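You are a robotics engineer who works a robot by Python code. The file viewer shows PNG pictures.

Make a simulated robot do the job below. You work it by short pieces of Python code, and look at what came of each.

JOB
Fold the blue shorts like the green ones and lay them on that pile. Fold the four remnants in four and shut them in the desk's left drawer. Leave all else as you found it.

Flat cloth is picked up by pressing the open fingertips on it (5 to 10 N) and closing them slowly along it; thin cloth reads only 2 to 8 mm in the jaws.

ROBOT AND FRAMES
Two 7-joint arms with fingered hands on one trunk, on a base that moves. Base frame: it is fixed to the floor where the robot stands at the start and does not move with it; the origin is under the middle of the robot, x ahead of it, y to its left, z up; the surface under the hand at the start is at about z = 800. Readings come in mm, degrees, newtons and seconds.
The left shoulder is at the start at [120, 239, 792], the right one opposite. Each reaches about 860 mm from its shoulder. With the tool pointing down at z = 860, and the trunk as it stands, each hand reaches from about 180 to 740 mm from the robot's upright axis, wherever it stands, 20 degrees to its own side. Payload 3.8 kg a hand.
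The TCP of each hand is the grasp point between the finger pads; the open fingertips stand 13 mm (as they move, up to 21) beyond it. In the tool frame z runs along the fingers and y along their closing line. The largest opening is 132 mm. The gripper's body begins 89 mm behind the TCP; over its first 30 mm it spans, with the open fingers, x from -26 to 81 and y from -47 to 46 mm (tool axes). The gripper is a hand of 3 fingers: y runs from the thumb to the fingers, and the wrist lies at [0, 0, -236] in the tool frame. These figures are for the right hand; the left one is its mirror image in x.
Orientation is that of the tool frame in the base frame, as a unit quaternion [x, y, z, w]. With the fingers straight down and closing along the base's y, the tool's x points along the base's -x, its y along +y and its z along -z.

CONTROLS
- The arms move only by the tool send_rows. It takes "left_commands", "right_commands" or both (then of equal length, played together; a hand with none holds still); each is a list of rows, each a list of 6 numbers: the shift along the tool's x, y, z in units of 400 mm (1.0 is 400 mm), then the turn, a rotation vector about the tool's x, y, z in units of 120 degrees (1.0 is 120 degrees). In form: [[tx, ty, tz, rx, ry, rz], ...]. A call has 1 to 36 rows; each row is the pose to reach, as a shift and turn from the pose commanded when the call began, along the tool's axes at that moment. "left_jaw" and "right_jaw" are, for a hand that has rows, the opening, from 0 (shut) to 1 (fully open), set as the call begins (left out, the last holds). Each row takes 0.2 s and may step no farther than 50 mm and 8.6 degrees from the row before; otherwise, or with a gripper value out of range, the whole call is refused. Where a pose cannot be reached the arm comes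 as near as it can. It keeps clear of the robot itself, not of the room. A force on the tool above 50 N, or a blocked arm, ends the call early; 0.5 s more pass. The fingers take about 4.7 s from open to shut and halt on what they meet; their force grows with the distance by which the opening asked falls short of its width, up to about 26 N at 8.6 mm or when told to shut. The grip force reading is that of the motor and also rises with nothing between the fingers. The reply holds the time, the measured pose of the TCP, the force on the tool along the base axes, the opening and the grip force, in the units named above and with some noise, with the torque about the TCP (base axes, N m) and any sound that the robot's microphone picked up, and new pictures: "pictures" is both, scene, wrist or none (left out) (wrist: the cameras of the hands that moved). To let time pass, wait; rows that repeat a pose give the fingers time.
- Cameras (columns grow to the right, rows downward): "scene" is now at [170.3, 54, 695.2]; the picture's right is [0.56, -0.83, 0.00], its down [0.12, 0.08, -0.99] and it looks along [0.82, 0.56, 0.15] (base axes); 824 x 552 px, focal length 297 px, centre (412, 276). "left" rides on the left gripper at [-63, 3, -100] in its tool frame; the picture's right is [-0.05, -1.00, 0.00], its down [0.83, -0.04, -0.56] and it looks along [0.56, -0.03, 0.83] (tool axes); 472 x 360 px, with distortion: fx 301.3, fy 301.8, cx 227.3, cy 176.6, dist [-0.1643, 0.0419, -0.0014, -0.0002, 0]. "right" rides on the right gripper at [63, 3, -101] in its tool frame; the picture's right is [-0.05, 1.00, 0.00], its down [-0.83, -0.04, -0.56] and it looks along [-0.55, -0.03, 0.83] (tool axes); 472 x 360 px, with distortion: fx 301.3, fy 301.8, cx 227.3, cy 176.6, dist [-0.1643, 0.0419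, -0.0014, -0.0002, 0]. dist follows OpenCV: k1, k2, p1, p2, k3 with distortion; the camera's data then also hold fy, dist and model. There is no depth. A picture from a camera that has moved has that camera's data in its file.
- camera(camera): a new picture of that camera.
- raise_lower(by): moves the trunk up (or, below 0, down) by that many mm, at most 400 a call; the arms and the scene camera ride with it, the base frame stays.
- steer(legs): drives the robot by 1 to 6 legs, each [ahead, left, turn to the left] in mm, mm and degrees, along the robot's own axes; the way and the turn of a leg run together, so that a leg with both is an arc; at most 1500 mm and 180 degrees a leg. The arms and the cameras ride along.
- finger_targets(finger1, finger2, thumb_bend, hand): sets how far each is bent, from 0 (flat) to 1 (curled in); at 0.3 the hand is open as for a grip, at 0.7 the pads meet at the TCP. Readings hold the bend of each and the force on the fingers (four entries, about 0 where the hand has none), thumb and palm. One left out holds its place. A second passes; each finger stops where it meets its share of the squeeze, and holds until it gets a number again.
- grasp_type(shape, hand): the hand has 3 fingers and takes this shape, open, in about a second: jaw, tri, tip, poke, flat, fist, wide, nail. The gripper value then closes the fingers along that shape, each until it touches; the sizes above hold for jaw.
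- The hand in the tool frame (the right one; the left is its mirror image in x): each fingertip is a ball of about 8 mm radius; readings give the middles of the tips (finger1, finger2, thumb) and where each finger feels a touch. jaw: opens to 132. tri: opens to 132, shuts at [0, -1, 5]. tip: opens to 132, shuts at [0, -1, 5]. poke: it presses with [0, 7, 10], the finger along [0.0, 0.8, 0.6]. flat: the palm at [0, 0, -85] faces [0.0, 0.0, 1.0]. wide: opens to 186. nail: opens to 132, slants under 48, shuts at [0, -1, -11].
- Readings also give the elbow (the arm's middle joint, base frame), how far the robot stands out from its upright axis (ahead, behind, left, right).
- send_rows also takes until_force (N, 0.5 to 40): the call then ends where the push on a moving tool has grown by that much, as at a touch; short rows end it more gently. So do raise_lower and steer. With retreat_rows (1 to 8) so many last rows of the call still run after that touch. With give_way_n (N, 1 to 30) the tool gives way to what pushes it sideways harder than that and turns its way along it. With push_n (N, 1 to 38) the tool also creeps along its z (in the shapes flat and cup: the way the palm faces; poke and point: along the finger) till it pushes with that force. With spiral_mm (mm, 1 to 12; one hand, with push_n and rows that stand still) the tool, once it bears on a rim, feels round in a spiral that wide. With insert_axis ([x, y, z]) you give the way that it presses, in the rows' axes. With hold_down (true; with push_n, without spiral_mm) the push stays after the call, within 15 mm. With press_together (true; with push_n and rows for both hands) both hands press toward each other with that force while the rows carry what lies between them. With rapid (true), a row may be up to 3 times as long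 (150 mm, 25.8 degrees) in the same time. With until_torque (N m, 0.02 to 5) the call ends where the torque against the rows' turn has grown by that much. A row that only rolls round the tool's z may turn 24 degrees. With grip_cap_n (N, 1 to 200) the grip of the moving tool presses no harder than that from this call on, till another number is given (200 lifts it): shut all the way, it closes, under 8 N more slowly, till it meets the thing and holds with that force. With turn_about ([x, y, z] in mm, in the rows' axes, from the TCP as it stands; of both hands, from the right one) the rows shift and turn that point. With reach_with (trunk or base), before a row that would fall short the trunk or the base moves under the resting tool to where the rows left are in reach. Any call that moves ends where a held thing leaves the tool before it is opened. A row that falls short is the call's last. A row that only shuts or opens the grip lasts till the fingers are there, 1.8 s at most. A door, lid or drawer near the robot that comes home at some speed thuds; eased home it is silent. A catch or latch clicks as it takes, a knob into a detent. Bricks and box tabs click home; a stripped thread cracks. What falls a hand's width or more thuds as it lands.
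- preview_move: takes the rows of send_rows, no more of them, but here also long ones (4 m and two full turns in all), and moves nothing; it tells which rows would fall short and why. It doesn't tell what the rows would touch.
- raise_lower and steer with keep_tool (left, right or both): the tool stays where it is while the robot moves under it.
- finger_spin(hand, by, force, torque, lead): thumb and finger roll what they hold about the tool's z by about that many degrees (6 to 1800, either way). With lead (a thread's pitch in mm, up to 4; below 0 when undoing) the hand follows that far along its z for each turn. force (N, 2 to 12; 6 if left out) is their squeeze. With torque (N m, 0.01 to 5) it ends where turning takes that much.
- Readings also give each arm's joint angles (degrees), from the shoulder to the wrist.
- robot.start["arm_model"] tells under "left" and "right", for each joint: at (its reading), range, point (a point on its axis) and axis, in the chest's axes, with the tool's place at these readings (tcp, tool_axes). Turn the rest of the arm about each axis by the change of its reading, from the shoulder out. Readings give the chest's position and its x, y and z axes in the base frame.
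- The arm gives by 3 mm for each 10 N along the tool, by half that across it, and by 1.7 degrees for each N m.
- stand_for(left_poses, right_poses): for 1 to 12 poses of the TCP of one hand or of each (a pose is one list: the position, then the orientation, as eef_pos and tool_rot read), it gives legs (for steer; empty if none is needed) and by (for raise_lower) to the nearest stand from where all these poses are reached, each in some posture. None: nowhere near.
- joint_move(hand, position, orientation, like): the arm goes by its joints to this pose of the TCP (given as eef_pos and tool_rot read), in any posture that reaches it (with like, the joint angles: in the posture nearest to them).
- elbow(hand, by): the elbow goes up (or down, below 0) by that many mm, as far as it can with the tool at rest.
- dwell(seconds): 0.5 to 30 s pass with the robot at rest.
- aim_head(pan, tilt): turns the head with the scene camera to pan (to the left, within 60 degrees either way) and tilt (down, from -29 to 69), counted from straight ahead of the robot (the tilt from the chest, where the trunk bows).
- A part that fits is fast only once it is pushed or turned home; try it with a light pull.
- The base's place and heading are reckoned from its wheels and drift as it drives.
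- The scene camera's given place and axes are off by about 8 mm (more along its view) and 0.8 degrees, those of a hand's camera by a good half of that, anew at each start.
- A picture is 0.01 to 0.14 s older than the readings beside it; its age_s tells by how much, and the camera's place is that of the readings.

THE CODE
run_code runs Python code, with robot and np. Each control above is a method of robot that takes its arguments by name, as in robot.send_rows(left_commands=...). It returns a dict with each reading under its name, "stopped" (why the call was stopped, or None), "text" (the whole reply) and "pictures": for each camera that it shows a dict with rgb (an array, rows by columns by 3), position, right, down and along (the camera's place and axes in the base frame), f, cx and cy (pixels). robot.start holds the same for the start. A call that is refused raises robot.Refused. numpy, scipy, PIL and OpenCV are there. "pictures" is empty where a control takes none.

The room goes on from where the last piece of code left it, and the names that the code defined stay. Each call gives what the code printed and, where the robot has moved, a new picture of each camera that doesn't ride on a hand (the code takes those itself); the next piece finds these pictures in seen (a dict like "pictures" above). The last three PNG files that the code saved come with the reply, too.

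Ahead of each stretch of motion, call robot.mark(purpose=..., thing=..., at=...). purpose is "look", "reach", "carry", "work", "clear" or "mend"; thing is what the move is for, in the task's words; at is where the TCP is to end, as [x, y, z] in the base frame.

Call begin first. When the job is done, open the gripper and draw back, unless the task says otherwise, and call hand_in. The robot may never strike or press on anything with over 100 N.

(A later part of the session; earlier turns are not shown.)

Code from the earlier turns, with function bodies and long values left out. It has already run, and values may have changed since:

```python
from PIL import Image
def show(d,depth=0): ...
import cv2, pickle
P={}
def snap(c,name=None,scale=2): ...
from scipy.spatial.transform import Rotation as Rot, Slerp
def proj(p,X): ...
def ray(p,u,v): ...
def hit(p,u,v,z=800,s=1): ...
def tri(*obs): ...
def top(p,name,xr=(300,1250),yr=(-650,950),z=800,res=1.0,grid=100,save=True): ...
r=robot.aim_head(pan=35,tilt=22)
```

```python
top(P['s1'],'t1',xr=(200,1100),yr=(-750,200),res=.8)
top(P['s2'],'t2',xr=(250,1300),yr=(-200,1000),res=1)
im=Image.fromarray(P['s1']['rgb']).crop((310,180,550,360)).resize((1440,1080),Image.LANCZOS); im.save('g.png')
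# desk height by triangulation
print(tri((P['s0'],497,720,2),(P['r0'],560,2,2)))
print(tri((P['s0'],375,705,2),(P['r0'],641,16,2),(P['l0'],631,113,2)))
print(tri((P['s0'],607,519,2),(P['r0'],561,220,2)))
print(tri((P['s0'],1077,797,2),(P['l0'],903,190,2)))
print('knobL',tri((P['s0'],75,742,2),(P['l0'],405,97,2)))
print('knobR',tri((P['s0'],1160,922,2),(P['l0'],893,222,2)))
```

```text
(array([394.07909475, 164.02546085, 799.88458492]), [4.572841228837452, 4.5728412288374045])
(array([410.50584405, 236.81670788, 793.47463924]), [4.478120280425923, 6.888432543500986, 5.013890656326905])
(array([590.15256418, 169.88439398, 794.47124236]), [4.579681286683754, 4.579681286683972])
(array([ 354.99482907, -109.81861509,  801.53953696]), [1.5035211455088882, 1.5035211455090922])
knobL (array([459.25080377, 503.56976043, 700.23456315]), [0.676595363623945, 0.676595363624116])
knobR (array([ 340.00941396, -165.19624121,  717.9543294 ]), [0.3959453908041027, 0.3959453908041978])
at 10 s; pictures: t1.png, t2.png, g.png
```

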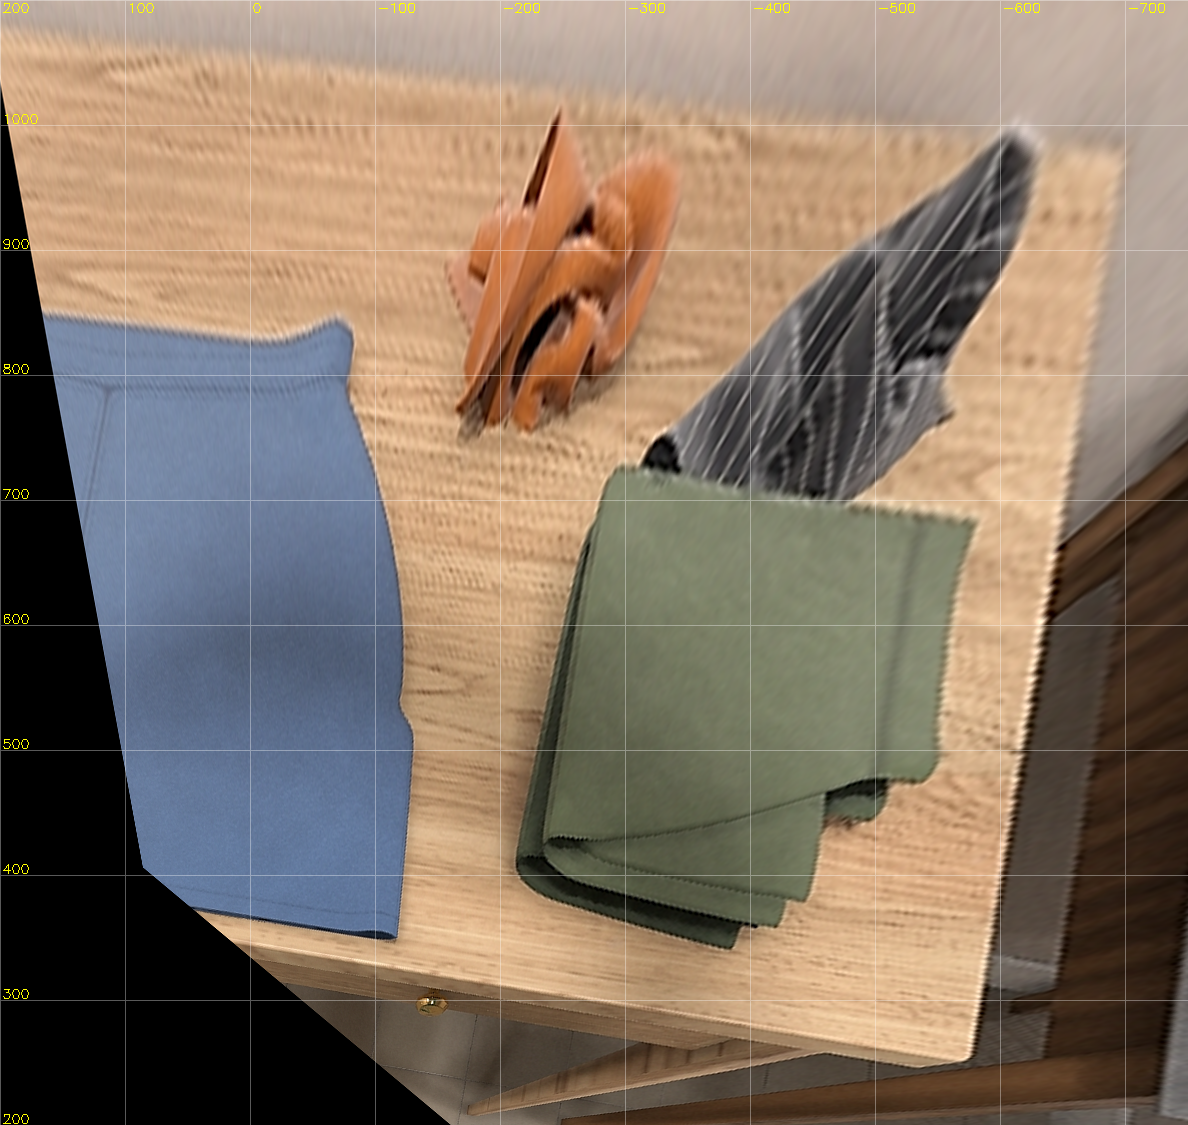

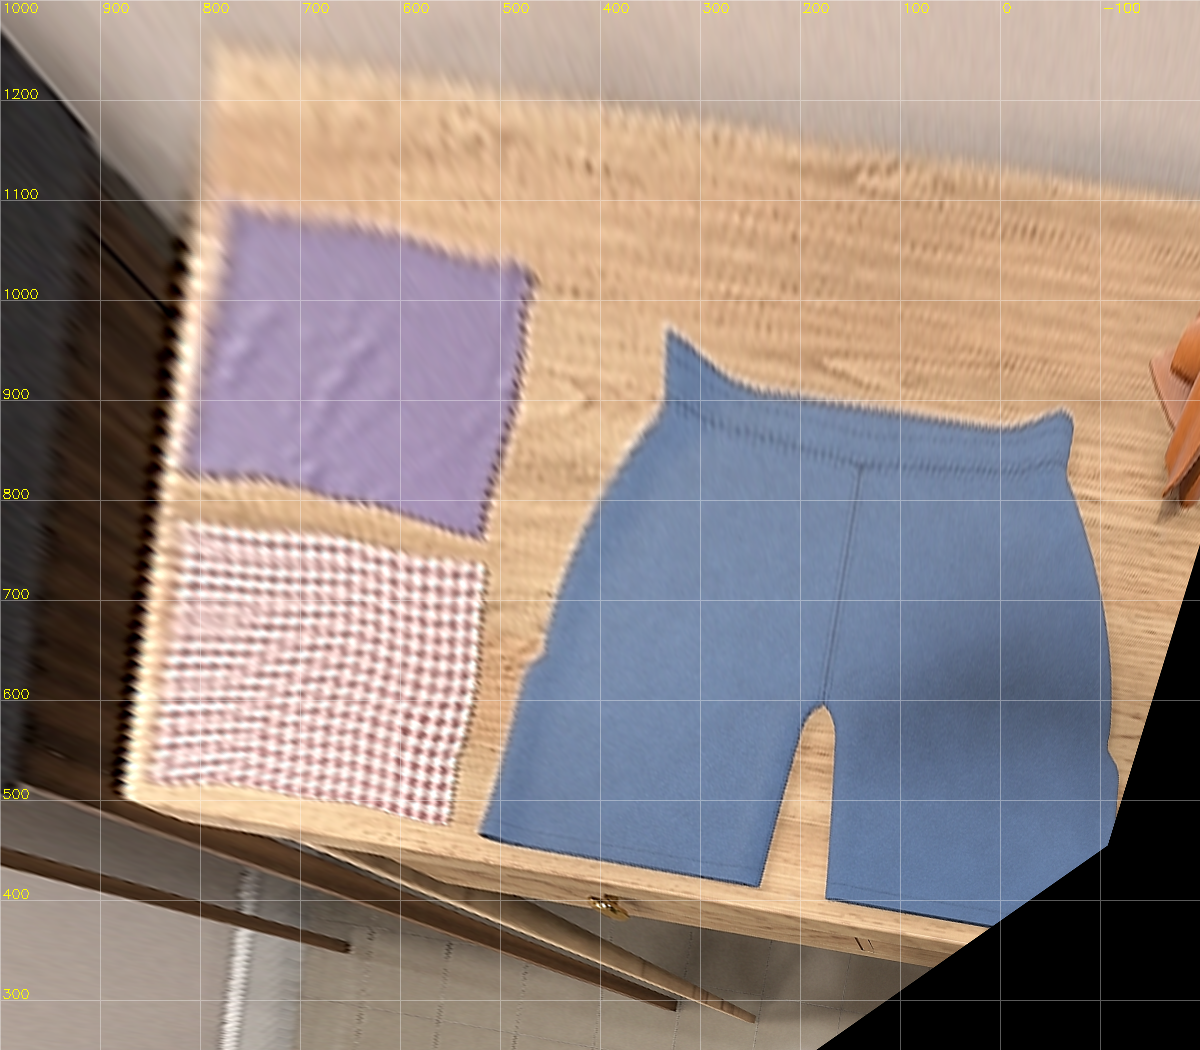

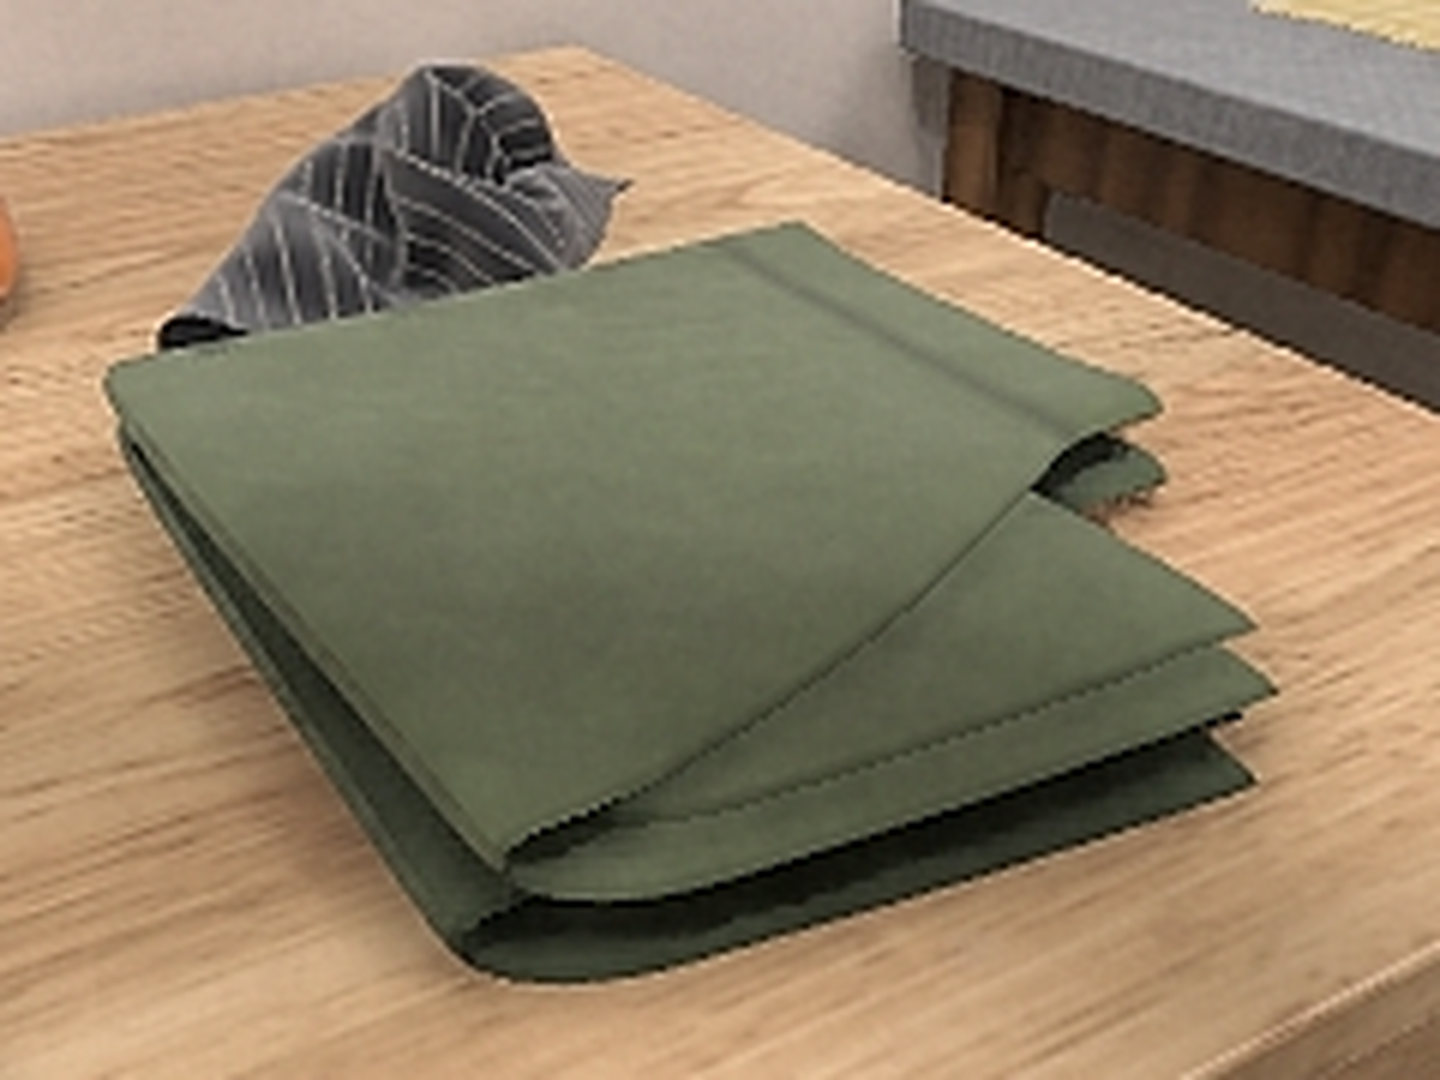

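```python
from scipy.optimize import least_squares
P['rs']=robot.start['pictures']['right']
obs={
's0':dict(RI=(495,722),LI=(375,706),RO=(1077,798),CR=(605,520),J=(701,407),WR=(888,389),WL=(570,370),pNR=(315,437),pFR=(489,357),pNL=(80,415),pFL=(305,346),rFR=(299,449),dFL=(362,320),dFR=(1358,350),kL=(75,742),kR=(1160,922)),
's1':dict(RO=(676,850),J=(92,601),dFR=(812,376),dNR=(1283,578),kR=(802,900)),
's2':dict(LO=(586,611),LI=(791,766),RI=(874,831),CR=(994,665),J=(1113,575),pNR=(786,524),pFR=(917,485),pNL=(675,480),pFL=(793,454),rFR=(777,531),rNR=(577,599),rFL=(643,486),rNL=(458,527),dFL=(832,441),dNL=(446,526),kL=(603,698),WL=(985,511)),
'r0':dict(LI=(641,16),LO=(930,78),CR=(562,220),J=(523,408),pFR=(753,507),WR=(348,436),WL=(665,463)),
'rs':dict(RI=(769,59),CR=(677,536)),
'l0':dict(LO=(385,56),LI=(631,113),RI=(691,128),RO=(903,190),rNR=(348,43),rNL=(85,10),kL=(405,97),kR=(893,222)),
}
camof=lambda n:{'s':'scene','r':'right','l':'left'}[n[0]]
def corr(p,e):
    q=dict(p); B=np.stack([p['right'],p['down'],p['along']],1)
    U,_,Vt=np.linalg.svd(B); B=U@Vt
    B2=B@Rot.from_rotvec(np.radians(e[3:6])).as_matrix()
    q['position']=p['position']+B@e[:3]; q['right'],q['down'],q['along']=B2.T; return q
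names=sorted({k for o in obs.values() for k in o})
X0=[]
for n in names:
    for v,o in obs.items():
        if n in o: X0.append(hit(P[v],*o[n],z=715 if n[0]=='k' else 800,s=2)); break
def unpack(x): return dict(scene=x[:6],right=x[6:12],left=x[12:18]),x[18],dict(zip(names,x[19:].reshape(-1,3)))
def res(x):
    E,zt,X=unpack(x); r=[]
    for v,o in obs.items():
        q=corr(P[v],E[camof(v)])
        for n,uv in o.items(): r+=list((proj(q,X[n])-((np.array(uv)+.5)/2-.5))/(0.8 if n[0]!='d' else 1.5))
    r+=list(E['scene']/[5,5,7,.6,.6,.6])+list(E['right']/[4,4,4,.4,.4,.4])+list(E['left']/[4,4,4,.4,.4,.4])+[(zt-800)/10]
    for n in names:
        if n[0] in 'kW': continue
        r.append((X[n][2]-zt-(4 if n in('J','CR') else 1))/1.5)
    r.append((X['kL'][2]-X['kR'][2])/1)
    return np.array(r)
s=least_squares(res,np.r_[np.zeros(18),800,np.ravel(X0)],loss='soft_l1')
E,zt,XX=unpack(s.x); np.set_printoptions(precision=1,suppress=True,linewidth=150)
print({k:v.round(2).tolist() for k,v in E.items()},zt,np.sqrt(np.mean(s.fun**2)))
for n in names: print(n,XX[n])
for a,b in [('dNR','dNL'),('dFR','dFL'),('kR','kL'),('RO','LO')]:
    d=XX[b]-XX[a]; print(a,b,np.degrees(np.arctan2(d[1],d[0]))-90,np.linalg.norm(d))
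```

```text
{'scene': [-0.09, -2.11, -15.24, -0.24, -0.78, 0.6], 'right': [0.83, -1.83, 1.18, 0.12, 0.12, 0.29], 'left': [-0.61, 4.56, 0.31, -0.38, -0.06, -0.02]} 801.0212528446268 0.7023708253444085
CR [581.8 174.9 803.6]
J [809.5 137.9 804.3]
LI [401.8 241.  802. ]
LO [449.5 521.7 803.3]
RI [389.9 172.6 802.4]
RO [ 345.3 -105.9  802.9]
WL [896.8 312.1 818.5]
WR [835.2 -66.  812.5]
dFL [1225.5  781.5  802. ]
dFR [ 980.5 -688.2  802. ]
dNL [494.6 905.2 802. ]
dNR [ 248.5 -562.2  802. ]
kL [440.3 502.7 722.6]
kR [ 329.  -160.3  722.5]
pFL [1079.1  771.7  801.9]
pFR [1009.5  466.3  802.1]
pNL [818.  833.1 802.2]
pNR [751.1 523.4 801.8]
rFL [768. 839. 802.]
rFR [722.8 518.  802. ]
rNL [504.2 886.1 802.3]
rNR [465.5 563.3 801.3]
dNR dNL -9.522767619952035 1487.9143151050555
dFR dFL -9.464562075736993 1489.9417863030533
kR kL -9.531190093076958 672.2899677431628
RO LO -9.429067302025658 636.144418163395
at 10 s; pictures: none, as the robot has not moved
```

```python
def C(name): 
    p=P[name]; return corr(p,E[p.get('cam',camof(name))])
DESK=dict(o=np.array([371.5,171.5,0.]),a=-9.5)
def Rz(a): return Rot.from_euler('z',a,degrees=True)
def W(d): return Rz(DESK['a']).apply(np.asarray(d,float))+DESK['o']
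def D(w): return Rz(-DESK['a']).apply(np.asarray(w,float)-DESK['o'])
def CD(name):
    q=C(name) if isinstance(name,str) else dict(name)
    dk=q.get('desk',DESK); R=Rz(-dk['a'])
    q['position']=R.apply(q['position']-dk['o'])
    for k in('right','down','along'): q[k]=R.apply(q[k])
    return q
for k in P: P[k]['desk']=dict(o=DESK['o'].copy(),a=DESK['a'])
for n in names: print(n,D(XX[n]))
AM=robot.start['arm_model']
def fk(h,q,full=False):
    m=AM[h]; R=np.eye(3); t=np.zeros(3); pts=[]; axs=[]
    for i in range(7):
        a=np.array(m['axis'][i]); a=a/np.linalg.norm(a); p=np.array(m['point'][i])
        pts.append(R@p+t); axs.append(R@a)
        Ri=Rot.from_rotvec(a*np.radians(q[i]-m['at'][i])).as_matrix()
        t=t+R@(p-Ri@p); R=R@Ri
    T=np.array(m['tool_axes']).T
    if full: return R@np.array(m['tcp'])+t,R@T,np.array(pts),np.array(axs)
    return R@np.array(m['tcp'])+t,R@T
last=r
def chest(r): return np.array(r['chest position']),np.array(r['chest axes']).T
c,Rc=chest(r)
for h in('left','right'):
    p,R,pts,axs=fk(h,r[h+'_joint angles'],True); print(h,Rc@p+c,r[h+'_eef_pos'],Rot.from_matrix(Rc@R).as_quat().round(3).tolist(),r[h+'_tool_rot'])
    p,R,pts,axs=fk(h,np.zeros(7),True); print(p,R.round(2).tolist()); print(pts); print(axs.round(2).tolist())
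q=C('l0'); print(q['position'],q['along'])
for nm,uv,z in [('toe',(575,372),0),('heel',(575,452),0),('knee',(640,378),400),('body',(780,395),900),('body',(700,500),900)]: print(nm,hit(q,*uv,z=z,s=2))
P['ls']=robot.start['pictures']['left']
im=Image.fromarray((np.clip(P['l0']['rgb']/255.*1.6,0,1)**.7*255).astype('uint8')).crop((260,140,472,360)).resize((1060,1100),Image.LANCZOS); im.save('body.png')
```

```text
CR [206.8  38.1 803.6]
J [437.6  39.1 804.3]
LI [ 18.4  73.6 802. ]
LO [ 19.1 358.2 803.3]
RI [ 17.9   4.2 802.4]
RO [  19.9 -277.9  802.9]
WL [494.9 225.3 818.5]
WR [ 496.5 -157.7  812.5]
dFL [741.6 742.5 802. ]
dFR [ 742.5 -747.4  802. ]
dNL [  0.3 744.  802. ]
dNR [  -0.3 -743.9  802. ]
kL [ 13.2 338.  722.6]
kR [  12.8 -334.3  722.5]
pFL [598.8 708.7 801.9]
pFR [580.6 396.1 802.1]
pNL [331.2 726.2 802.2]
pNR [316.3 409.7 801.8]
rFL [280.9 723.7 802. ]
rFR [289.3 399.8 802. ]
rNL [ 13.  726.7 802.3]
rNR [ 28.  401.9 801.3]
left [ 124.3  440.9 1325.5] [124.1, 441.0, 1325.8] [-0.0, 0.954, 0.002, 0.299] [-0.001, 0.954, 0.002, 0.299]
[  20.1  242.9 -856.2] [[-0.0, 1.0, -0.0], [1.0, 0.0, 0.0], [0.0, 0.0, -1.0]]
[[  20.   173.9    0. ]
 [  20.   242.9    0. ]
 [  20.   242.9  -96.6]
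 [  49.6  243.  -322.3]
 [  20.1  242.9 -417.5]
 [  20.1  243.  -619.9]
 [  20.1  243.  -674.9]]
[[0.0, -0.96, -0.3], [1.0, 0.0, -0.0], [-0.0, -0.0, 1.0], [-0.0, -1.0, -0.0], [-0.0, -0.0, 1.0], [-0.0, -1.0, -0.0], [0.0, -0.0, 1.0]]
right [ 432.    83.6 1253.6] [432.4, 83.3, 1253.4] [0.001, 1.0, -0.006, -0.002] [0.001, 1.0, -0.006, -0.002]
[  20.1 -242.9 -856.3] [[0.0, 1.0, 0.0], [1.0, -0.0, 0.0], [0.0, 0.0, -1.0]]
[[  20.  -173.9    0. ]
 [  20.  -242.9   -0.1]
 [  20.  -243.   -96.7]
 [  49.6 -242.9 -322.4]
 [  20.1 -242.9 -417.6]
 [  20.1 -242.9 -620. ]
 [  20.2 -242.9 -674.9]]
[[0.0, -0.96, 0.3], [-1.0, -0.0, 0.0], [0.0, 0.0, -1.0], [-0.0, -1.0, -0.0], [-0.0, 0.0, -1.0], [-0.0, -1.0, -0.0], [0.0, 0.0, -1.0]]
[ 114.3  442.6 1445. ] [ 0. -0. -1.]
toe [102.2 115.5   0. ]
heel [-92.2 105.3   0. ]
knee [100.1  87.7 400. ]
body [ 96.2 114.6 900. ]
body [ -6.1 191.2 900. ]
at 10 s; pictures: body.png
```

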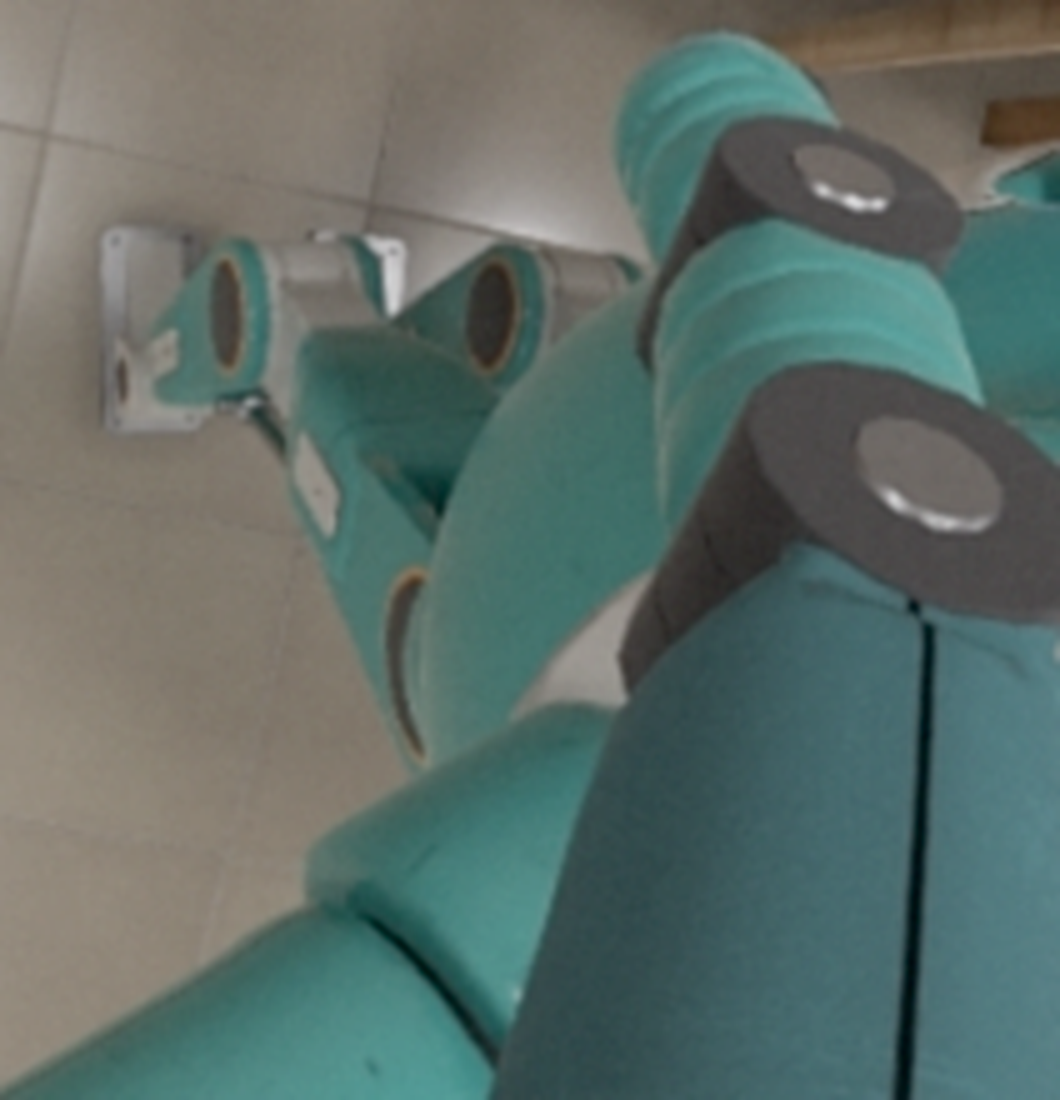

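```python
def ori(h,yaw=0,tilt=0,roll=0,tdir=None):
    # yaw 0: camera on the far (+u) side, thumb inward. tilt: fingers lean toward the camera's side (about tool y). roll: about tool x (fingers lean toward +v at yaw 0)
    R0=Rot.from_matrix(np.array([[1,0,0],[0,-1,0],[0,0,-1]]).T if h=='right' else np.array([[-1,0,0],[0,1,0],[0,0,-1]]).T)
    return Rz(yaw)*Rot.from_euler('x',roll,degrees=True)*Rot.from_euler('y',-tilt,degrees=True)*R0
QN={'left':np.array([20,35,-10,80,0,-80,0.]),'right':np.array([20,35,10,80,0,-80,0.])}
def ik(h,p,R,q0=None,ch=None,wq=0.02):
    # p,R in the robot's own frame
    c,Rc=ch or CH
    pc=Rc.T@(np.asarray(p,float)-c); Rt=Rc.T@R.as_matrix()
    lo,hi=np.array(AM[h]['range']).T
    q0=np.clip(QN[h] if q0 is None else np.array(q0,float),lo+3,hi-3)
    sg=1 if h=='left' else -1
    def f(q):
        pp,RR,pts,_=fk(h,q,True)
        m=np.maximum(0,np.maximum(lo+15-q,q-hi+15))
        return np.r_[pp-pc,300*Rot.from_matrix(Rt.T@RR).as_rotvec(),wq*(q-QN[h])*[.5,1,.5,0,1,0,.2],.15*m]
    s=least_squares(f,q0,bounds=(lo+1,hi-1),max_nfev=60)
    pp,RR,pts,_=fk(h,s.x,True)
    return s.x,np.linalg.norm(s.fun[:6]),(Rc@pts.T).T+c
CH=chest(r)
def torob(st,p,R):
    Rb=Rz(-st[2]); return Rb.apply(np.array(p,float)-[st[0],st[1],0]),Rb*R
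def chk(h,st,p,R,q0=None):
    pr,Rr=torob(st,p,R); q,e,pts=ik(h,pr,Rr,q0); print(h,'rob',pr,'err %.1f'%e,q.round(0),'elbow',pts[3].round(0),'wrist',pts[5].round(0)); return q
for st in [(-220,-200,0),(-220,-230,-15)]:
    print('start, right hem',st)
    chk('right',st,[45,-255,813],ori('right',0)); chk('left',st,[470,-135,813],ori('left',-15,30))
for st in [(-220,200,0),(-220,100,-25)]:
    print('end, right hem',st)
    chk('right',st,[45,332,830],ori('right',0,0,-30)); chk('left',st,[470,212,830],ori('left',0,40,-30))
for st in [(-220,-200,0),(-220,-150,20)]:
    print('start, left hem',st)
    chk('left',st,[45,-255,813],ori('left',0)); chk('right',st,[470,-135,813],ori('right',15,30))
for st in [(-220,250,0),(-220,280,15)]:
    print('end, left hem',st)
    chk('left',st,[45,332,830],ori('left',0,0,-30)); chk('right',st,[470,212,830],ori('right',0,40,-30))
```

```text
start, right hem (-220, -200, 0)
right rob [265. -55. 813.] err 21.3 [  42.   27.  -51.  128.   47. -114.  171.] elbow [ 217. -340.  924.] wrist [ 275.  -69. 1038.]
left rob [690.  65. 813.] err 0.0 [ 63.   5. -10.  53.  13. -71.  99.] elbow [299. 205. 989.] wrist [ 576.   96. 1018.]
start, right hem (-220, -230, -15)
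right rob [262.4  44.4 813. ] err 0.1 [  56.   12.  -62.  115.   49. -114.  170.] elbow [ 266. -237.  947.] wrist [ 263.   44. 1049.]
left rob [641.9 270.3 813. ] err 0.0 [ 46.  18.   0.  79.  14. -82.  99.] elbow [240. 309. 932.] wrist [ 524.  270. 1018.]
end, right hem (-220, 200, 0)
right rob [265. 132. 830.] err 45.9 [  88.  -22.  -74.   46.   67. -114.  171.] elbow [ 254.  -22. 1070.] wrist [ 306.  268. 1021.]
left rob [690.  12. 830.] err 0.0 [ 54.   6. -13.  65.  22. -55. 125.] elbow [266. 220. 948.] wrist [538. 103. 987.]
end, right hem (-220, 100, -25)
right rob [142.1 322.3 830. ] err 136.5 [133. -22. -95.  70. 117. -74. 171.] elbow [ 219.   30. 1245.] wrist [ 158.  289. 1109.]
left rob [578.  393.1 830. ] err 0.0 [ 25.  18.  23.  98.  28. -71. 114.] elbow [133. 339. 878.] wrist [402. 411. 987.]
start, left hem (-220, -200, 0)
left rob [265. -55. 813.] err 31.9 [  48.    8.  -55.  110.   40. -114.  171.] elbow [230. 229. 915.] wrist [ 282.  -42. 1031.]
right rob [690.  65. 813.] err 0.6 [ 85.  -9.  -6.  14.   5. -53. 107.] elbow [ 317.  -99. 1089.] wrist [ 575.   34. 1018.]
start, left hem (-220, -150, 20)
left rob [ 213.1 -189.3  813. ] err 0.1 [  60.  -13.  -65.   90.   42. -111.  168.] elbow [233.  96. 962.] wrist [ 213. -189. 1049.]
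right rob [ 653.5 -221.9  813. ] err 0.0 [ 49.  15.  -5.  75.   9. -82. 109.] elbow [ 255. -280.  940.] wrist [ 536. -212. 1018.]
end, left hem (-220, 250, 0)
left rob [265.  82. 830.] err 0.0 [  17.   29.  -22.  138.   55. -101.  147.] elbow [ 85. 385. 883.] wrist [ 265.  200. 1035.]
right rob [690. -38. 830.] err 0.0 [ 75.  -3. -40.  35.  -8. -74. 130.] elbow [ 307. -132. 1033.] wrist [538.  52. 987.]
end, left hem (-220, 280, 15)
left rob [269.4 -18.4 830. ] err 0.0 [  32.   20.  -37.  125.   55. -101.  146.] elbow [167. 319. 887.] wrist [ 300.   96. 1035.]
right rob [ 648.9 -244.3  830. ] err 0.1 [ 53.  13. -22.  71. -19. -89. 120.] elbow [ 266. -261.  948.] wrist [ 526. -118.  987.]
at 10 s; pictures: none, as the robot has not moved
```

```python
S=dict(r=r)
def pose(h,r=None):
    r=r or S['r']; return np.array(r[h+'_eef_pos']),Rot.from_quat(r[h+'_tool_rot'])
def row(p0,R0,p,R): return list(R0.inv().apply(np.asarray(p,float)-p0)/400)+list((R0.inv()*R).as_rotvec(degrees=True)/120)
def pv(h,p,R):
    p0,R0=pose(h); o=robot.preview_move(**{h+'_commands':[row(p0,R0,p,R)]}); print(h,p,o['text'])
def sf(**kw):
    o=robot.stand_for(**{h+'_poses':[list(map(float,p))+list(map(float,R.as_quat())) for p,R in v] for h,v in kw.items()}); print(o['text']); return o
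for st in [(-220,-150,20),(-230,-200,10),(-240,-120,25)]:
    a=torob(st,[45,-255,813],ori('left',-90)); b=torob(st,[470,-135,813],ori('right',15,30))
    print(st); chk('left',st,[45,-255,813],ori('left',-90)); chk('right',st,[470,-135,813],ori('right',15,30))
    sf(left=[a]); sf(right=[b]); sf(left=[a],right=[b])
```

```text
(-220, -150, 20)
left rob [ 213.1 -189.3  813. ] err 0.0 [  73.   -9.  -73.   90.   57. -101.   87.] elbow [ 276.  100. 1008.] wrist [ 213. -189. 1049.]
right rob [ 653.5 -221.9  813. ] err 0.0 [ 49.  15.  -5.  75.   9. -82. 109.] elbow [ 255. -280.  940.] wrist [ 536. -212. 1018.]
legs: []
by: 0.0
legs: []
by: -100.0
legs: [[75.0, 0.0, 0.0]]
by: 0.0
(-230, -200, 10)
left rob [ 261.3 -101.9  813. ] err 0.0 [  71.    8.  -72.  104.   59. -101.   94.] elbow [ 308.  190. 1006.] wrist [ 261. -102. 1049.]
right rob [700.7 -57.5 813. ] err 0.0 [ 68.   2. -10.  46.   6. -69. 110.] elbow [ 307. -183. 1007.] wrist [ 583.  -68. 1018.]
legs: []
by: 0.0
legs: [[75.0, 0.0, 0.0]]
by: -100.0
legs: [[75.0, 0.0, 0.0]]
by: -100.0
(-240, -120, 25)
left rob [ 201.2 -242.8  813. ] err 0.1 [ 85. -17. -78.  77.  66. -91.  84.] elbow [ 271.   48. 1058.] wrist [ 201. -243. 1049.]
right rob [ 637.1 -313.7  813. ] err 0.0 [ 45.  19.   4.  79.   9. -84. 105.] elbow [ 236. -313.  930.] wrist [ 521. -293. 1018.]
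legs: [[0.0, -75.0, 0.0]]
by: 0.0
legs: []
by: -100.0
legs: [[75.0, -75.0, 0.0]]
by: 0.0
at 10 s; pictures: scene
```

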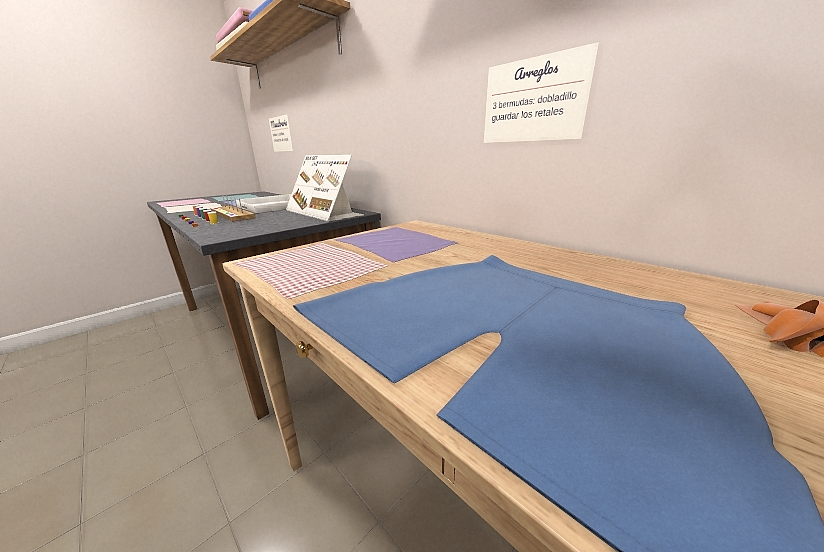

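```python
pv('right',[653,-222,813],ori('right',-5,30))
pv('right',[600,-222,813],ori('right',-5,30))
pv('right',[700,-222,813],ori('right',-5,30))
pv('right',[730,-222,813],ori('right',-5,30))
pv('right',[600,-222,813],ori('right',-5,0))
for x in (500,550,600,625,650):
    sf(right=[([x,-222,813],ori('right',-5,30))])
```

```text
right [653, -222, 813] right hand would fall short: row 1 (row 1: joint 3, 7 at its end (1 is at the shoulder); short by 25.0 mm and 7.0 degrees; another posture of the arm reaches the last pose; with reach_with the robot looks for a place from which the rows are in reach)
right fingertips at the last pose, as now bent (base frame): [[659.0, -295.0, 814.0], [639.0, -293.0, 802.0], [662.0, -146.0, 809.0]]
right [600, -222, 813] every row is in reach
right fingertips at the last pose, as now bent (base frame): [[606.0, -295.0, 814.0], [586.0, -293.0, 802.0], [609.0, -146.0, 809.0]]
right [700, -222, 813] right hand would fall short: row 1 (row 1: joint 7 at its end (1 is at the shoulder); short by 81.0 mm and 24.0 degrees; another posture of the arm reaches the last pose; with reach_with the robot looks for a place from which the rows are in reach)
right fingertips at the last pose, as now bent (base frame): [[706.0, -295.0, 814.0], [686.0, -293.0, 802.0], [709.0, -146.0, 809.0]]
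right [730, -222, 813] right hand would fall short: row 1 (row 1: joint 7 at its end (1 is at the shoulder); short by 106.0 mm and 30.0 degrees; another posture of the arm reaches the last pose; with reach_with the robot looks for a place from which the rows are in reach)
right fingertips at the last pose, as now bent (base frame): [[736.0, -295.0, 814.0], [716.0, -293.0, 802.0], [739.0, -146.0, 809.0]]
right [600, -222, 813] right hand would fall short: row 1 (row 1: joint 7 at its end (1 is at the shoulder); short by 138.0 mm and 43.0 degrees; another posture of the arm reaches the last pose; with reach_with the robot looks for a place from which the rows are in reach)
right fingertips at the last pose, as now bent (base frame): [[605.0, -295.0, 807.0], [582.0, -293.0, 807.0], [607.0, -146.0, 808.0]]
legs: []
by: 0.0
legs: []
by: 0.0
legs: []
by: 0.0
legs: []
by: -100.0
legs: []
by: -100.0
at 10 s; pictures: scene
```

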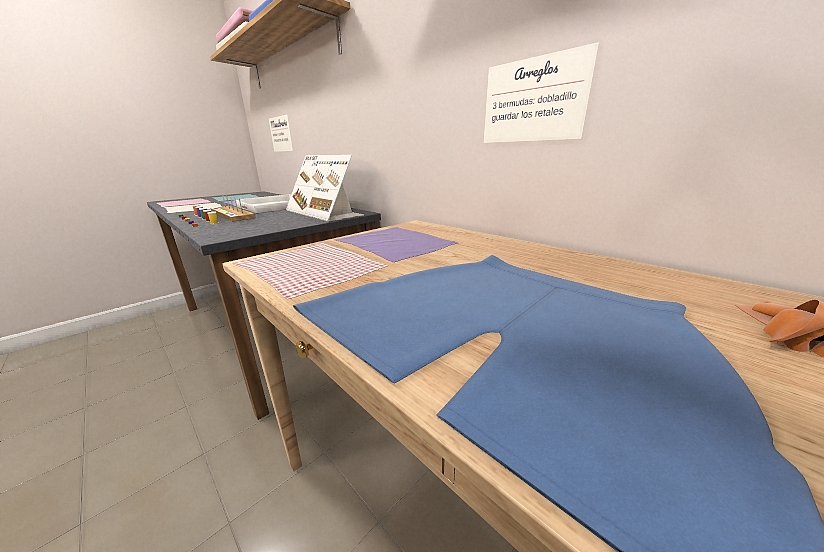

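```python
def upd(r):
    S['r']=r
    global CH
    x,y,a=r['robot x, y, heading']; c,Rc=chest(r); Rb=Rz(-a).as_matrix()
    CH=(Rb@(c-[x,y,0]),Rb@Rc); return r
def dpose(h,r=None):
    p,R=pose(h,r); return D(p),Rz(-DESK['a'])*R
def stance():
    x,y,a=S['r']['robot x, y, heading']; d=D([x,y,0]); return (d[0],d[1],a-DESK['a'])
def rep(r=None,hands=('left','right')):
    r=r or S['r']
    print('t %.1f'%r['time'],'stopped:',r['stopped'],'stance',np.round(stance(),1),'chest z',r['chest position'][2])
    for h in hands:
        p,R=dpose(h,r)
        print(' ',h,p,'z',R.apply([0,0,1]).round(2).tolist(),'y',R.apply([0,1,0]).round(2).tolist(),'F',r[h+'_force'],'w',r[h+'_gripper_width'],'g',r[h+'_finger_force'],'q',np.round(r[h+'_joint angles']).astype(int).tolist(),'elb',D(r[h+'_elbow']).round(0))
    ex=[l for l in r['text'].split('\n') if not l.startswith(('time','left_','right_','trunk travel','robot x','stands out','chest','head pan'))]
    if ex: print('  ',ex)
def jm(h,p,R,q=None):
    # desk frame
    if q is None: q=chk(h,stance(),p,R)
    r=robot.joint_move(hand=h,position=[float(x) for x in W(p)],orientation=[float(x) for x in (Rz(DESK['a'])*R).as_quat()],like=[float(x) for x in q]); return upd(r)
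def mark(pu,th,at): robot.mark(purpose=pu,thing=th,at=[float(round(x)) for x in W(at)])
def snap(c,name=None,scale=2,save=True):
    r=robot.camera(camera=c); p=r['pictures'][c]; p['cam']=c; p['desk']=dict(o=DESK['o'].copy(),a=DESK['a'])
    name=name or c; P[name]=p
    if save:
        a=p['rgb']
        if c=='left': a=(np.clip(a/255.*1.35,0,1)*255).astype('uint8')
        im=Image.fromarray(a); im=im.resize((int(im.width*scale),int(im.height*scale)),Image.LANCZOS); im.save(name+'.png')
    return p
upd(S['r']); st=stance(); print(st)
def fromrob(p,R,st=None):
    st=st or stance(); Rb=Rz(st[2]); return Rb.apply(p)+[st[0],st[1],0],Rb*R
pr=fromrob([610,-225,985],ori('right',-7,15)); pl=fromrob([260,-120,985],ori('left',-110))
mark('reach','the blue shorts',pr[0])
rep(jm('right',*pr))
mark('reach','the blue shorts',pl[0])
rep(jm('left',*pl))
print(S['r']['stands out'])
snap('left','l1');snap('right','r1')
```

```text
(np.float64(-339.87355063865425), np.float64(-232.58508029595137), 9.7)
right rob [ 610. -225.  985.] err 0.0 [  85.  -15.   58.   81.  -50. -107.   67.] elbow [ 313.  -97. 1075.] wrist [ 549. -218. 1213.]
t 14.7 stopped: None stance [-339.9 -232.6    9.7] chest z 1171.6
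  left [-288.5  225.  1325.7] z [0.56, 0.1, -0.82] y [-0.17, 0.99, 0.0] F [0.2, -0.3, 0.0] w 131.9 g 0.1 q [-66, 77, 147, 113, -50, 115, -66] elb [-556.  265. 1260.]
  right [ 298.9 -351.5  984.5] z [0.26, 0.01, -0.97] y [0.05, -1.0, 0.0] F [0.0, 0.0, -0.3] w 131.9 g 0.1 q [85, -15, 57, 81, -50, -107, 68] elb [ -15. -276. 1074.]
left rob [ 260. -120.  985.] err 0.0 [  99.   10.  -63.  106.   88. -101.   95.] elbow [ 355.  158. 1164.] wrist [ 260. -120. 1221.]
Traceback (most recent call last):
  File "code11", line 39, in <module>
    rep(jm('left',*pl))
        ~~^^^^^^^^^^^^
  File "code11", line 22, in jm
    r=robot.joint_move(hand=h,position=[float(x) for x in W(p)],orientation=[float(x) for x in (Rz(DESK['a'])*R).as_quat()],like=[float(x) for x in q]); return upd(r)
Refused: it found no way there; nothing moved
at 15 s; pictures: scene
```

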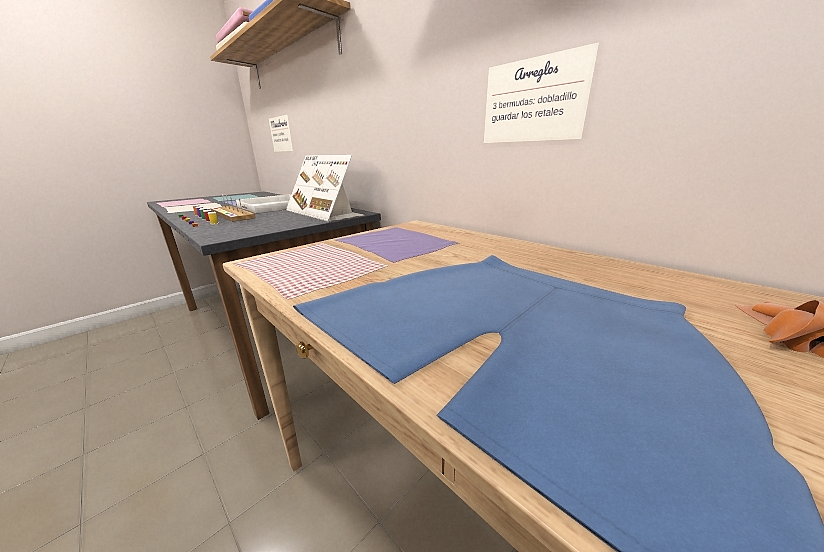

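```python
def ikbest(h,p,R,ch=None,verbose=False):
    sg=1 if h=='left' else -1; out=[]
    for q0 in ([20,35,-10,80,0,-80,90],[80,30,-60,90,70,-90,90],[110,50,-80,90,90,-80,60],[40,20,-20,100,30,-90,-60],[80,30,-60,90,70,-90,-60]):
        q,e,pts=ik(h,p,R,q0,ch)
        lo,hi=np.array(AM[h]['range']).T; m=np.min(np.minimum(q-lo,hi-q))
        out.append((e*10+max(0,20-m)+0.05*max(0,330-sg*pts[3][1])+0.01*np.abs(q-QN[h])@[.5,1,.5,0,1,0,.2],q,e,pts))
    out.sort(key=lambda o:o[0]); return out[0][1:]
QN['left']=np.array([40,35,-40,80,40,-80,60.]); QN['right']=QN['left'].copy()
def chk(h,st,p,R,q0=None,ch=None):
    pr,Rr=torob(st,p,R); q,e,pts=ikbest(h,pr,Rr,ch) if q0 is None else ik(h,pr,Rr,q0,ch)
    print(h,'rob',pr,'err %.1f'%e,q.round(0),'elbow',pts[3].round(0),'wrist',pts[5].round(0)); return q
chk('right',stance(),*pr)
for p,R in [([300,0,985],ori('left',-100)),([330,150,1000],ori('left',-70)),([380,300,1050],ori('left',-40,15))]:
    pl=fromrob(p,R); mark('reach','the blue shorts',pl[0])
    try:
        rep(jm('left',*pl)); break
    except robot.Refused as e: print(e)
```

```text
right rob [ 610. -225.  985.] err 0.1 [ 79.  49. -45.  81.  66. -96. 138.] elbow [ 319. -393. 1136.] wrist [ 549. -218. 1213.]
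left rob [300.  -0. 985.] err 0.0 [  92.   33.  -61.  122.   92. -101.   98.] elbow [ 362.  287. 1166.] wrist [ 300.    0. 1221.]
it found no way there; nothing moved
left rob [ 330.  150. 1000.] err 0.0 [  82.   61.  -51.  132.   97. -101.  109.] elbow [ 295.  441. 1176.] wrist [ 330.  150. 1236.]
t 23.3 stopped: None stance [-339.9 -232.6    9.7] chest z 1171.9
  left [ -40.3  -28.8 1000.3] z [-0.0, 0.0, -1.0] y [0.87, 0.49, -0.0] F [0.1, 0.1, -0.1] w 131.9 g 0.1 q [82, 61, -52, 132, 98, -101, 109] elb [-124.  251. 1177.]
  right [ 299.2 -351.3  984.7] z [0.26, 0.01, -0.97] y [0.05, -1.0, 0.0] F [-0.2, -0.3, -0.1] w 131.9 g 0.1 q [85, -14, 57, 81, -50, -107, 68] elb [ -16. -277. 1074.]
at 23 s; pictures: scene
```

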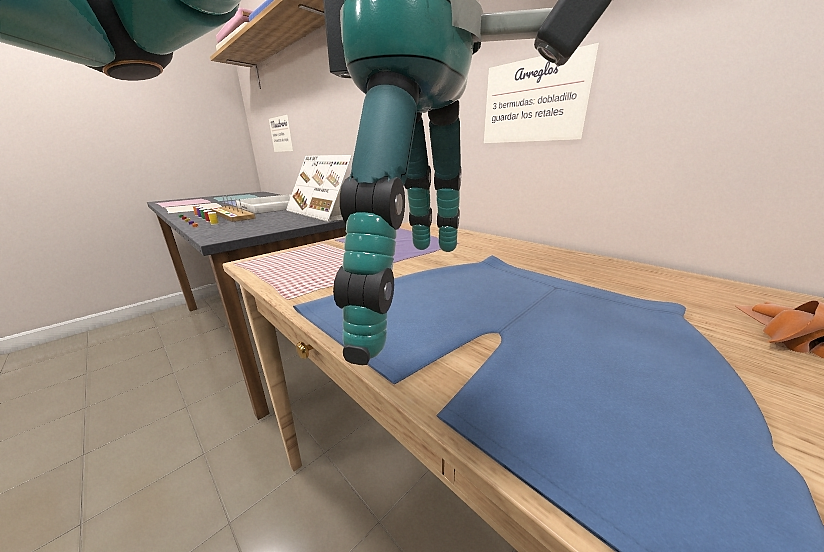

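```python
def topd(name,out,ur,vr,z=802,res=1.0,grid=50,gain=None):
    q=CD(name); cam=P[name].get('cam',camof(name))
    if cam=='left': q['rgb']=(np.clip(q['rgb']/255.*1.35,0,1)*255).astype('uint8')
    return top(q,out,xr=ur,yr=vr,z=z,res=res,grid=grid)
snap('left','l1');snap('right','r1'); print(S['r']['stands out'])
```

```text
[660.0, 280.0, 510.0, 320.0]
at 23 s; pictures: l1.png, r1.png
```

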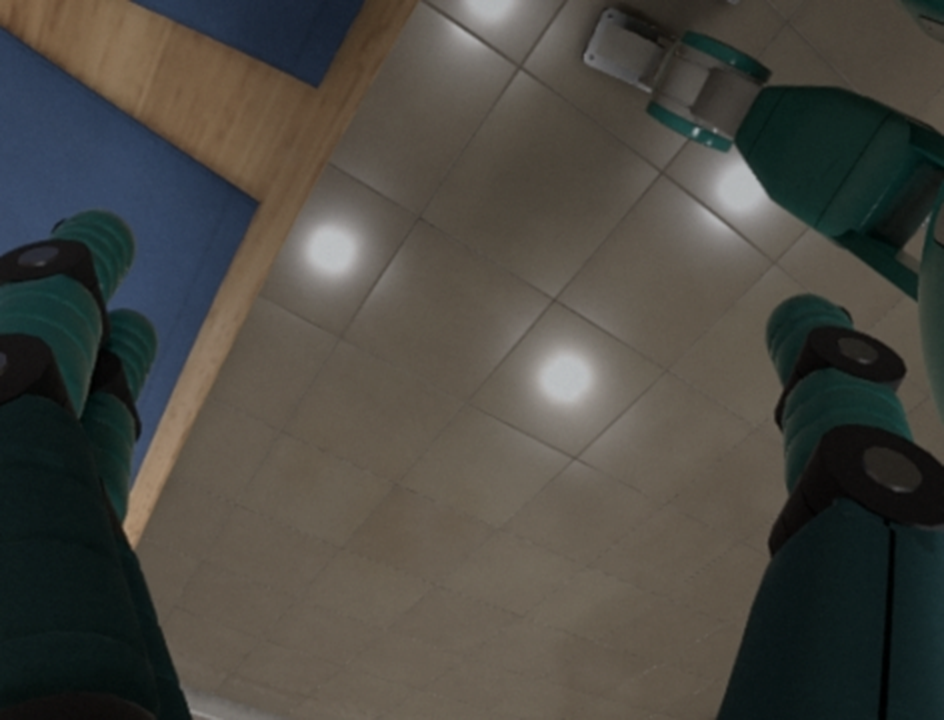

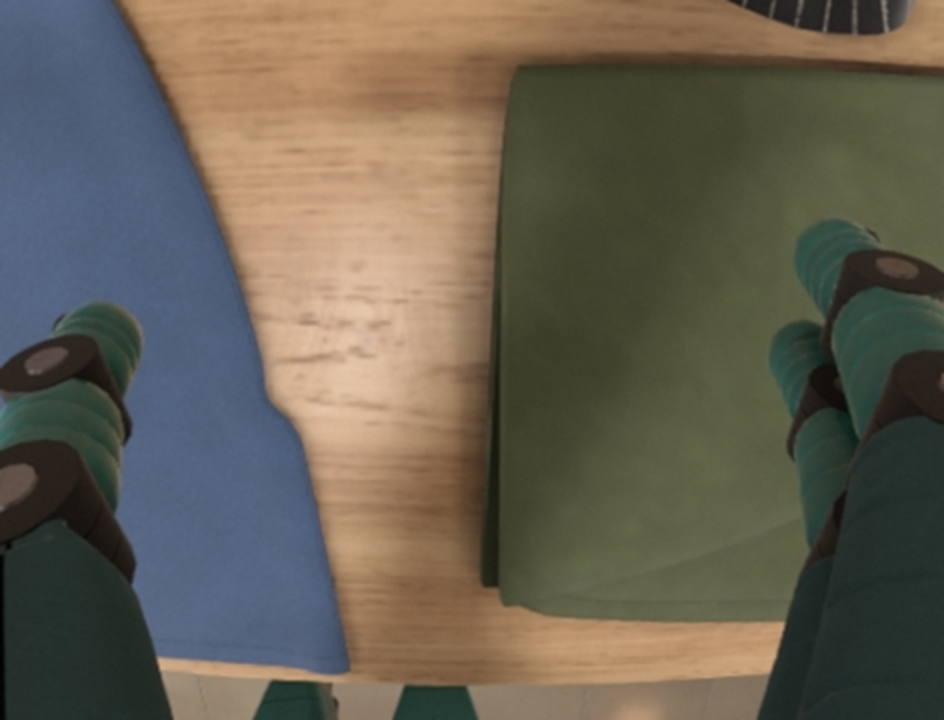

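```python
def T(*o): 
    X,e=tri(*[(CD(n),u,v,2) for n,u,v in o]); return X,np.round(e,1)
def H(n,u,v,z=802,s=2): return hit(CD(n),u,v,z=z,s=s)
print('FL',T(('r1',516,67),('s1',657,486),('s0',1130,433)))
print('NL',T(('r1',503,602),('s1',786,647),('s0',1265,663)))
print('NL low',T(('r1',484,585),('s1',777,678),('s0',1228,687)))
for z in (835,845):
    print(z,'FR',H('s1',885,434,z),'waistN',H('s1',1006,494,z),'hem1',H('s1',1037,567,z-5),'hem2',H('s1',1046,591,z-15),'bottom',H('s1',1038,621,803))
print('RO',H('r1',349,670),'LI',H('l1',260,203),'RI',H('l1',319,88))
q=C('l1'); print(q['position'])
for uv in [(920,280),(940,420),(940,40),(905,5),(740,140),(655,100)]:
    print(uv,[hit(q,*uv,z=z,s=2).round(0).tolist() for z in (1000,900,800,600,400)])
```

```text
FL (array([ 371.6, -376. ,  826.1]), array([1.4, 1.4, 1.2]))
NL (array([  95.4, -374.9,  825.9]), array([2.6, 2.8, 0.3]))
NL low (array([  93.1, -364.9,  808.1]), array([2.5, 1.4, 1.3]))
835 FR [ 353.  -623.6  835. ] waistN [ 170.4 -621.8  835. ] hem1 [  77.8 -560.4  830. ] hem2 [  63.  -555.4  820. ] bottom [  56.3 -544.4  803. ]
845 FR [ 329.5 -606.7  845. ] waistN [ 155.3 -604.9  845. ] hem1 [  67.2 -546.7  840. ] hem2 [  53.5 -542.5  830. ] bottom [  56.3 -544.4  803. ]
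RO [  12.3 -278.3  802. ] LI [ 21.1  68.3 802. ] RI [ 20.2  -1.  802. ]
[ 351.    94.1 1104.4]
(920, 280) [[239.0, 103.0, 1000.0], [132.0, 112.0, 900.0], [25.0, 121.0, 800.0], [-189.0, 139.0, 600.0], [-403.0, 157.0, 400.0]]
(940, 420) [[200.0, 130.0, 1000.0], [56.0, 164.0, 900.0], [-88.0, 199.0, 800.0], [-376.0, 267.0, 600.0], [-665.0, 336.0, 400.0]]
(940, 40) [[272.0, 67.0, 1000.0], [196.0, 41.0, 900.0], [120.0, 15.0, 800.0], [-32.0, -37.0, 600.0], [-184.0, -90.0, 400.0]]
(905, 5) [[282.0, 66.0, 1000.0], [215.0, 39.0, 900.0], [149.0, 12.0, 800.0], [16.0, -43.0, 600.0], [-117.0, -97.0, 400.0]]
(740, 140) [[295.0, 98.0, 1000.0], [241.0, 101.0, 900.0], [187.0, 105.0, 800.0], [79.0, 112.0, 600.0], [-29.0, 119.0, 400.0]]
(655, 100) [[312.0, 99.0, 1000.0], [275.0, 103.0, 900.0], [238.0, 107.0, 800.0], [164.0, 116.0, 600.0], [90.0, 125.0, 400.0]]
at 23 s; pictures: none, as the robot has not moved
```

```python
def crop(n,box,sc,out,g=1.0):
    a=(np.clip(P[n]['rgb']/255.*g,0,1)*255).astype('uint8')
    im=Image.fromarray(a).crop(box); im=im.resize((int(im.width*sc),int(im.height*sc)),Image.LANCZOS); 
    if out: im.save(out+'.png')
    return im
a=crop('l1',(332,0,472,240),3,None,2.2); b=crop('l0',(372,120,472,360),3,None,2.5); c=crop('ls',(332,60,472,300),3,None,2.5)
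im=Image.new('RGB',(1140,720)); im.paste(a,(0,0)); im.paste(b,(420,0)); im.paste(c,(720,0)); im.save('body.png')
q=C('l0'); 
for uv in [(925,352),(940,345),(940,370)]: print(uv,[hit(q,*uv,z=z,s=2).round(0).tolist() for z in (1200,1100,1000,900,800,600)])
```

```text
(925, 352) [[128.0, 220.0, 1200.0], [134.0, 129.0, 1100.0], [140.0, 38.0, 1000.0], [145.0, -53.0, 900.0], [151.0, -143.0, 800.0], [163.0, -325.0, 600.0]]
(940, 345) [[132.0, 212.0, 1200.0], [139.0, 117.0, 1100.0], [146.0, 23.0, 1000.0], [153.0, -71.0, 900.0], [161.0, -166.0, 800.0], [175.0, -354.0, 600.0]]
(940, 370) [[120.0, 211.0, 1200.0], [123.0, 117.0, 1100.0], [125.0, 22.0, 1000.0], [128.0, -72.0, 900.0], [130.0, -167.0, 800.0], [135.0, -356.0, 600.0]]
at 23 s; pictures: body.png
```

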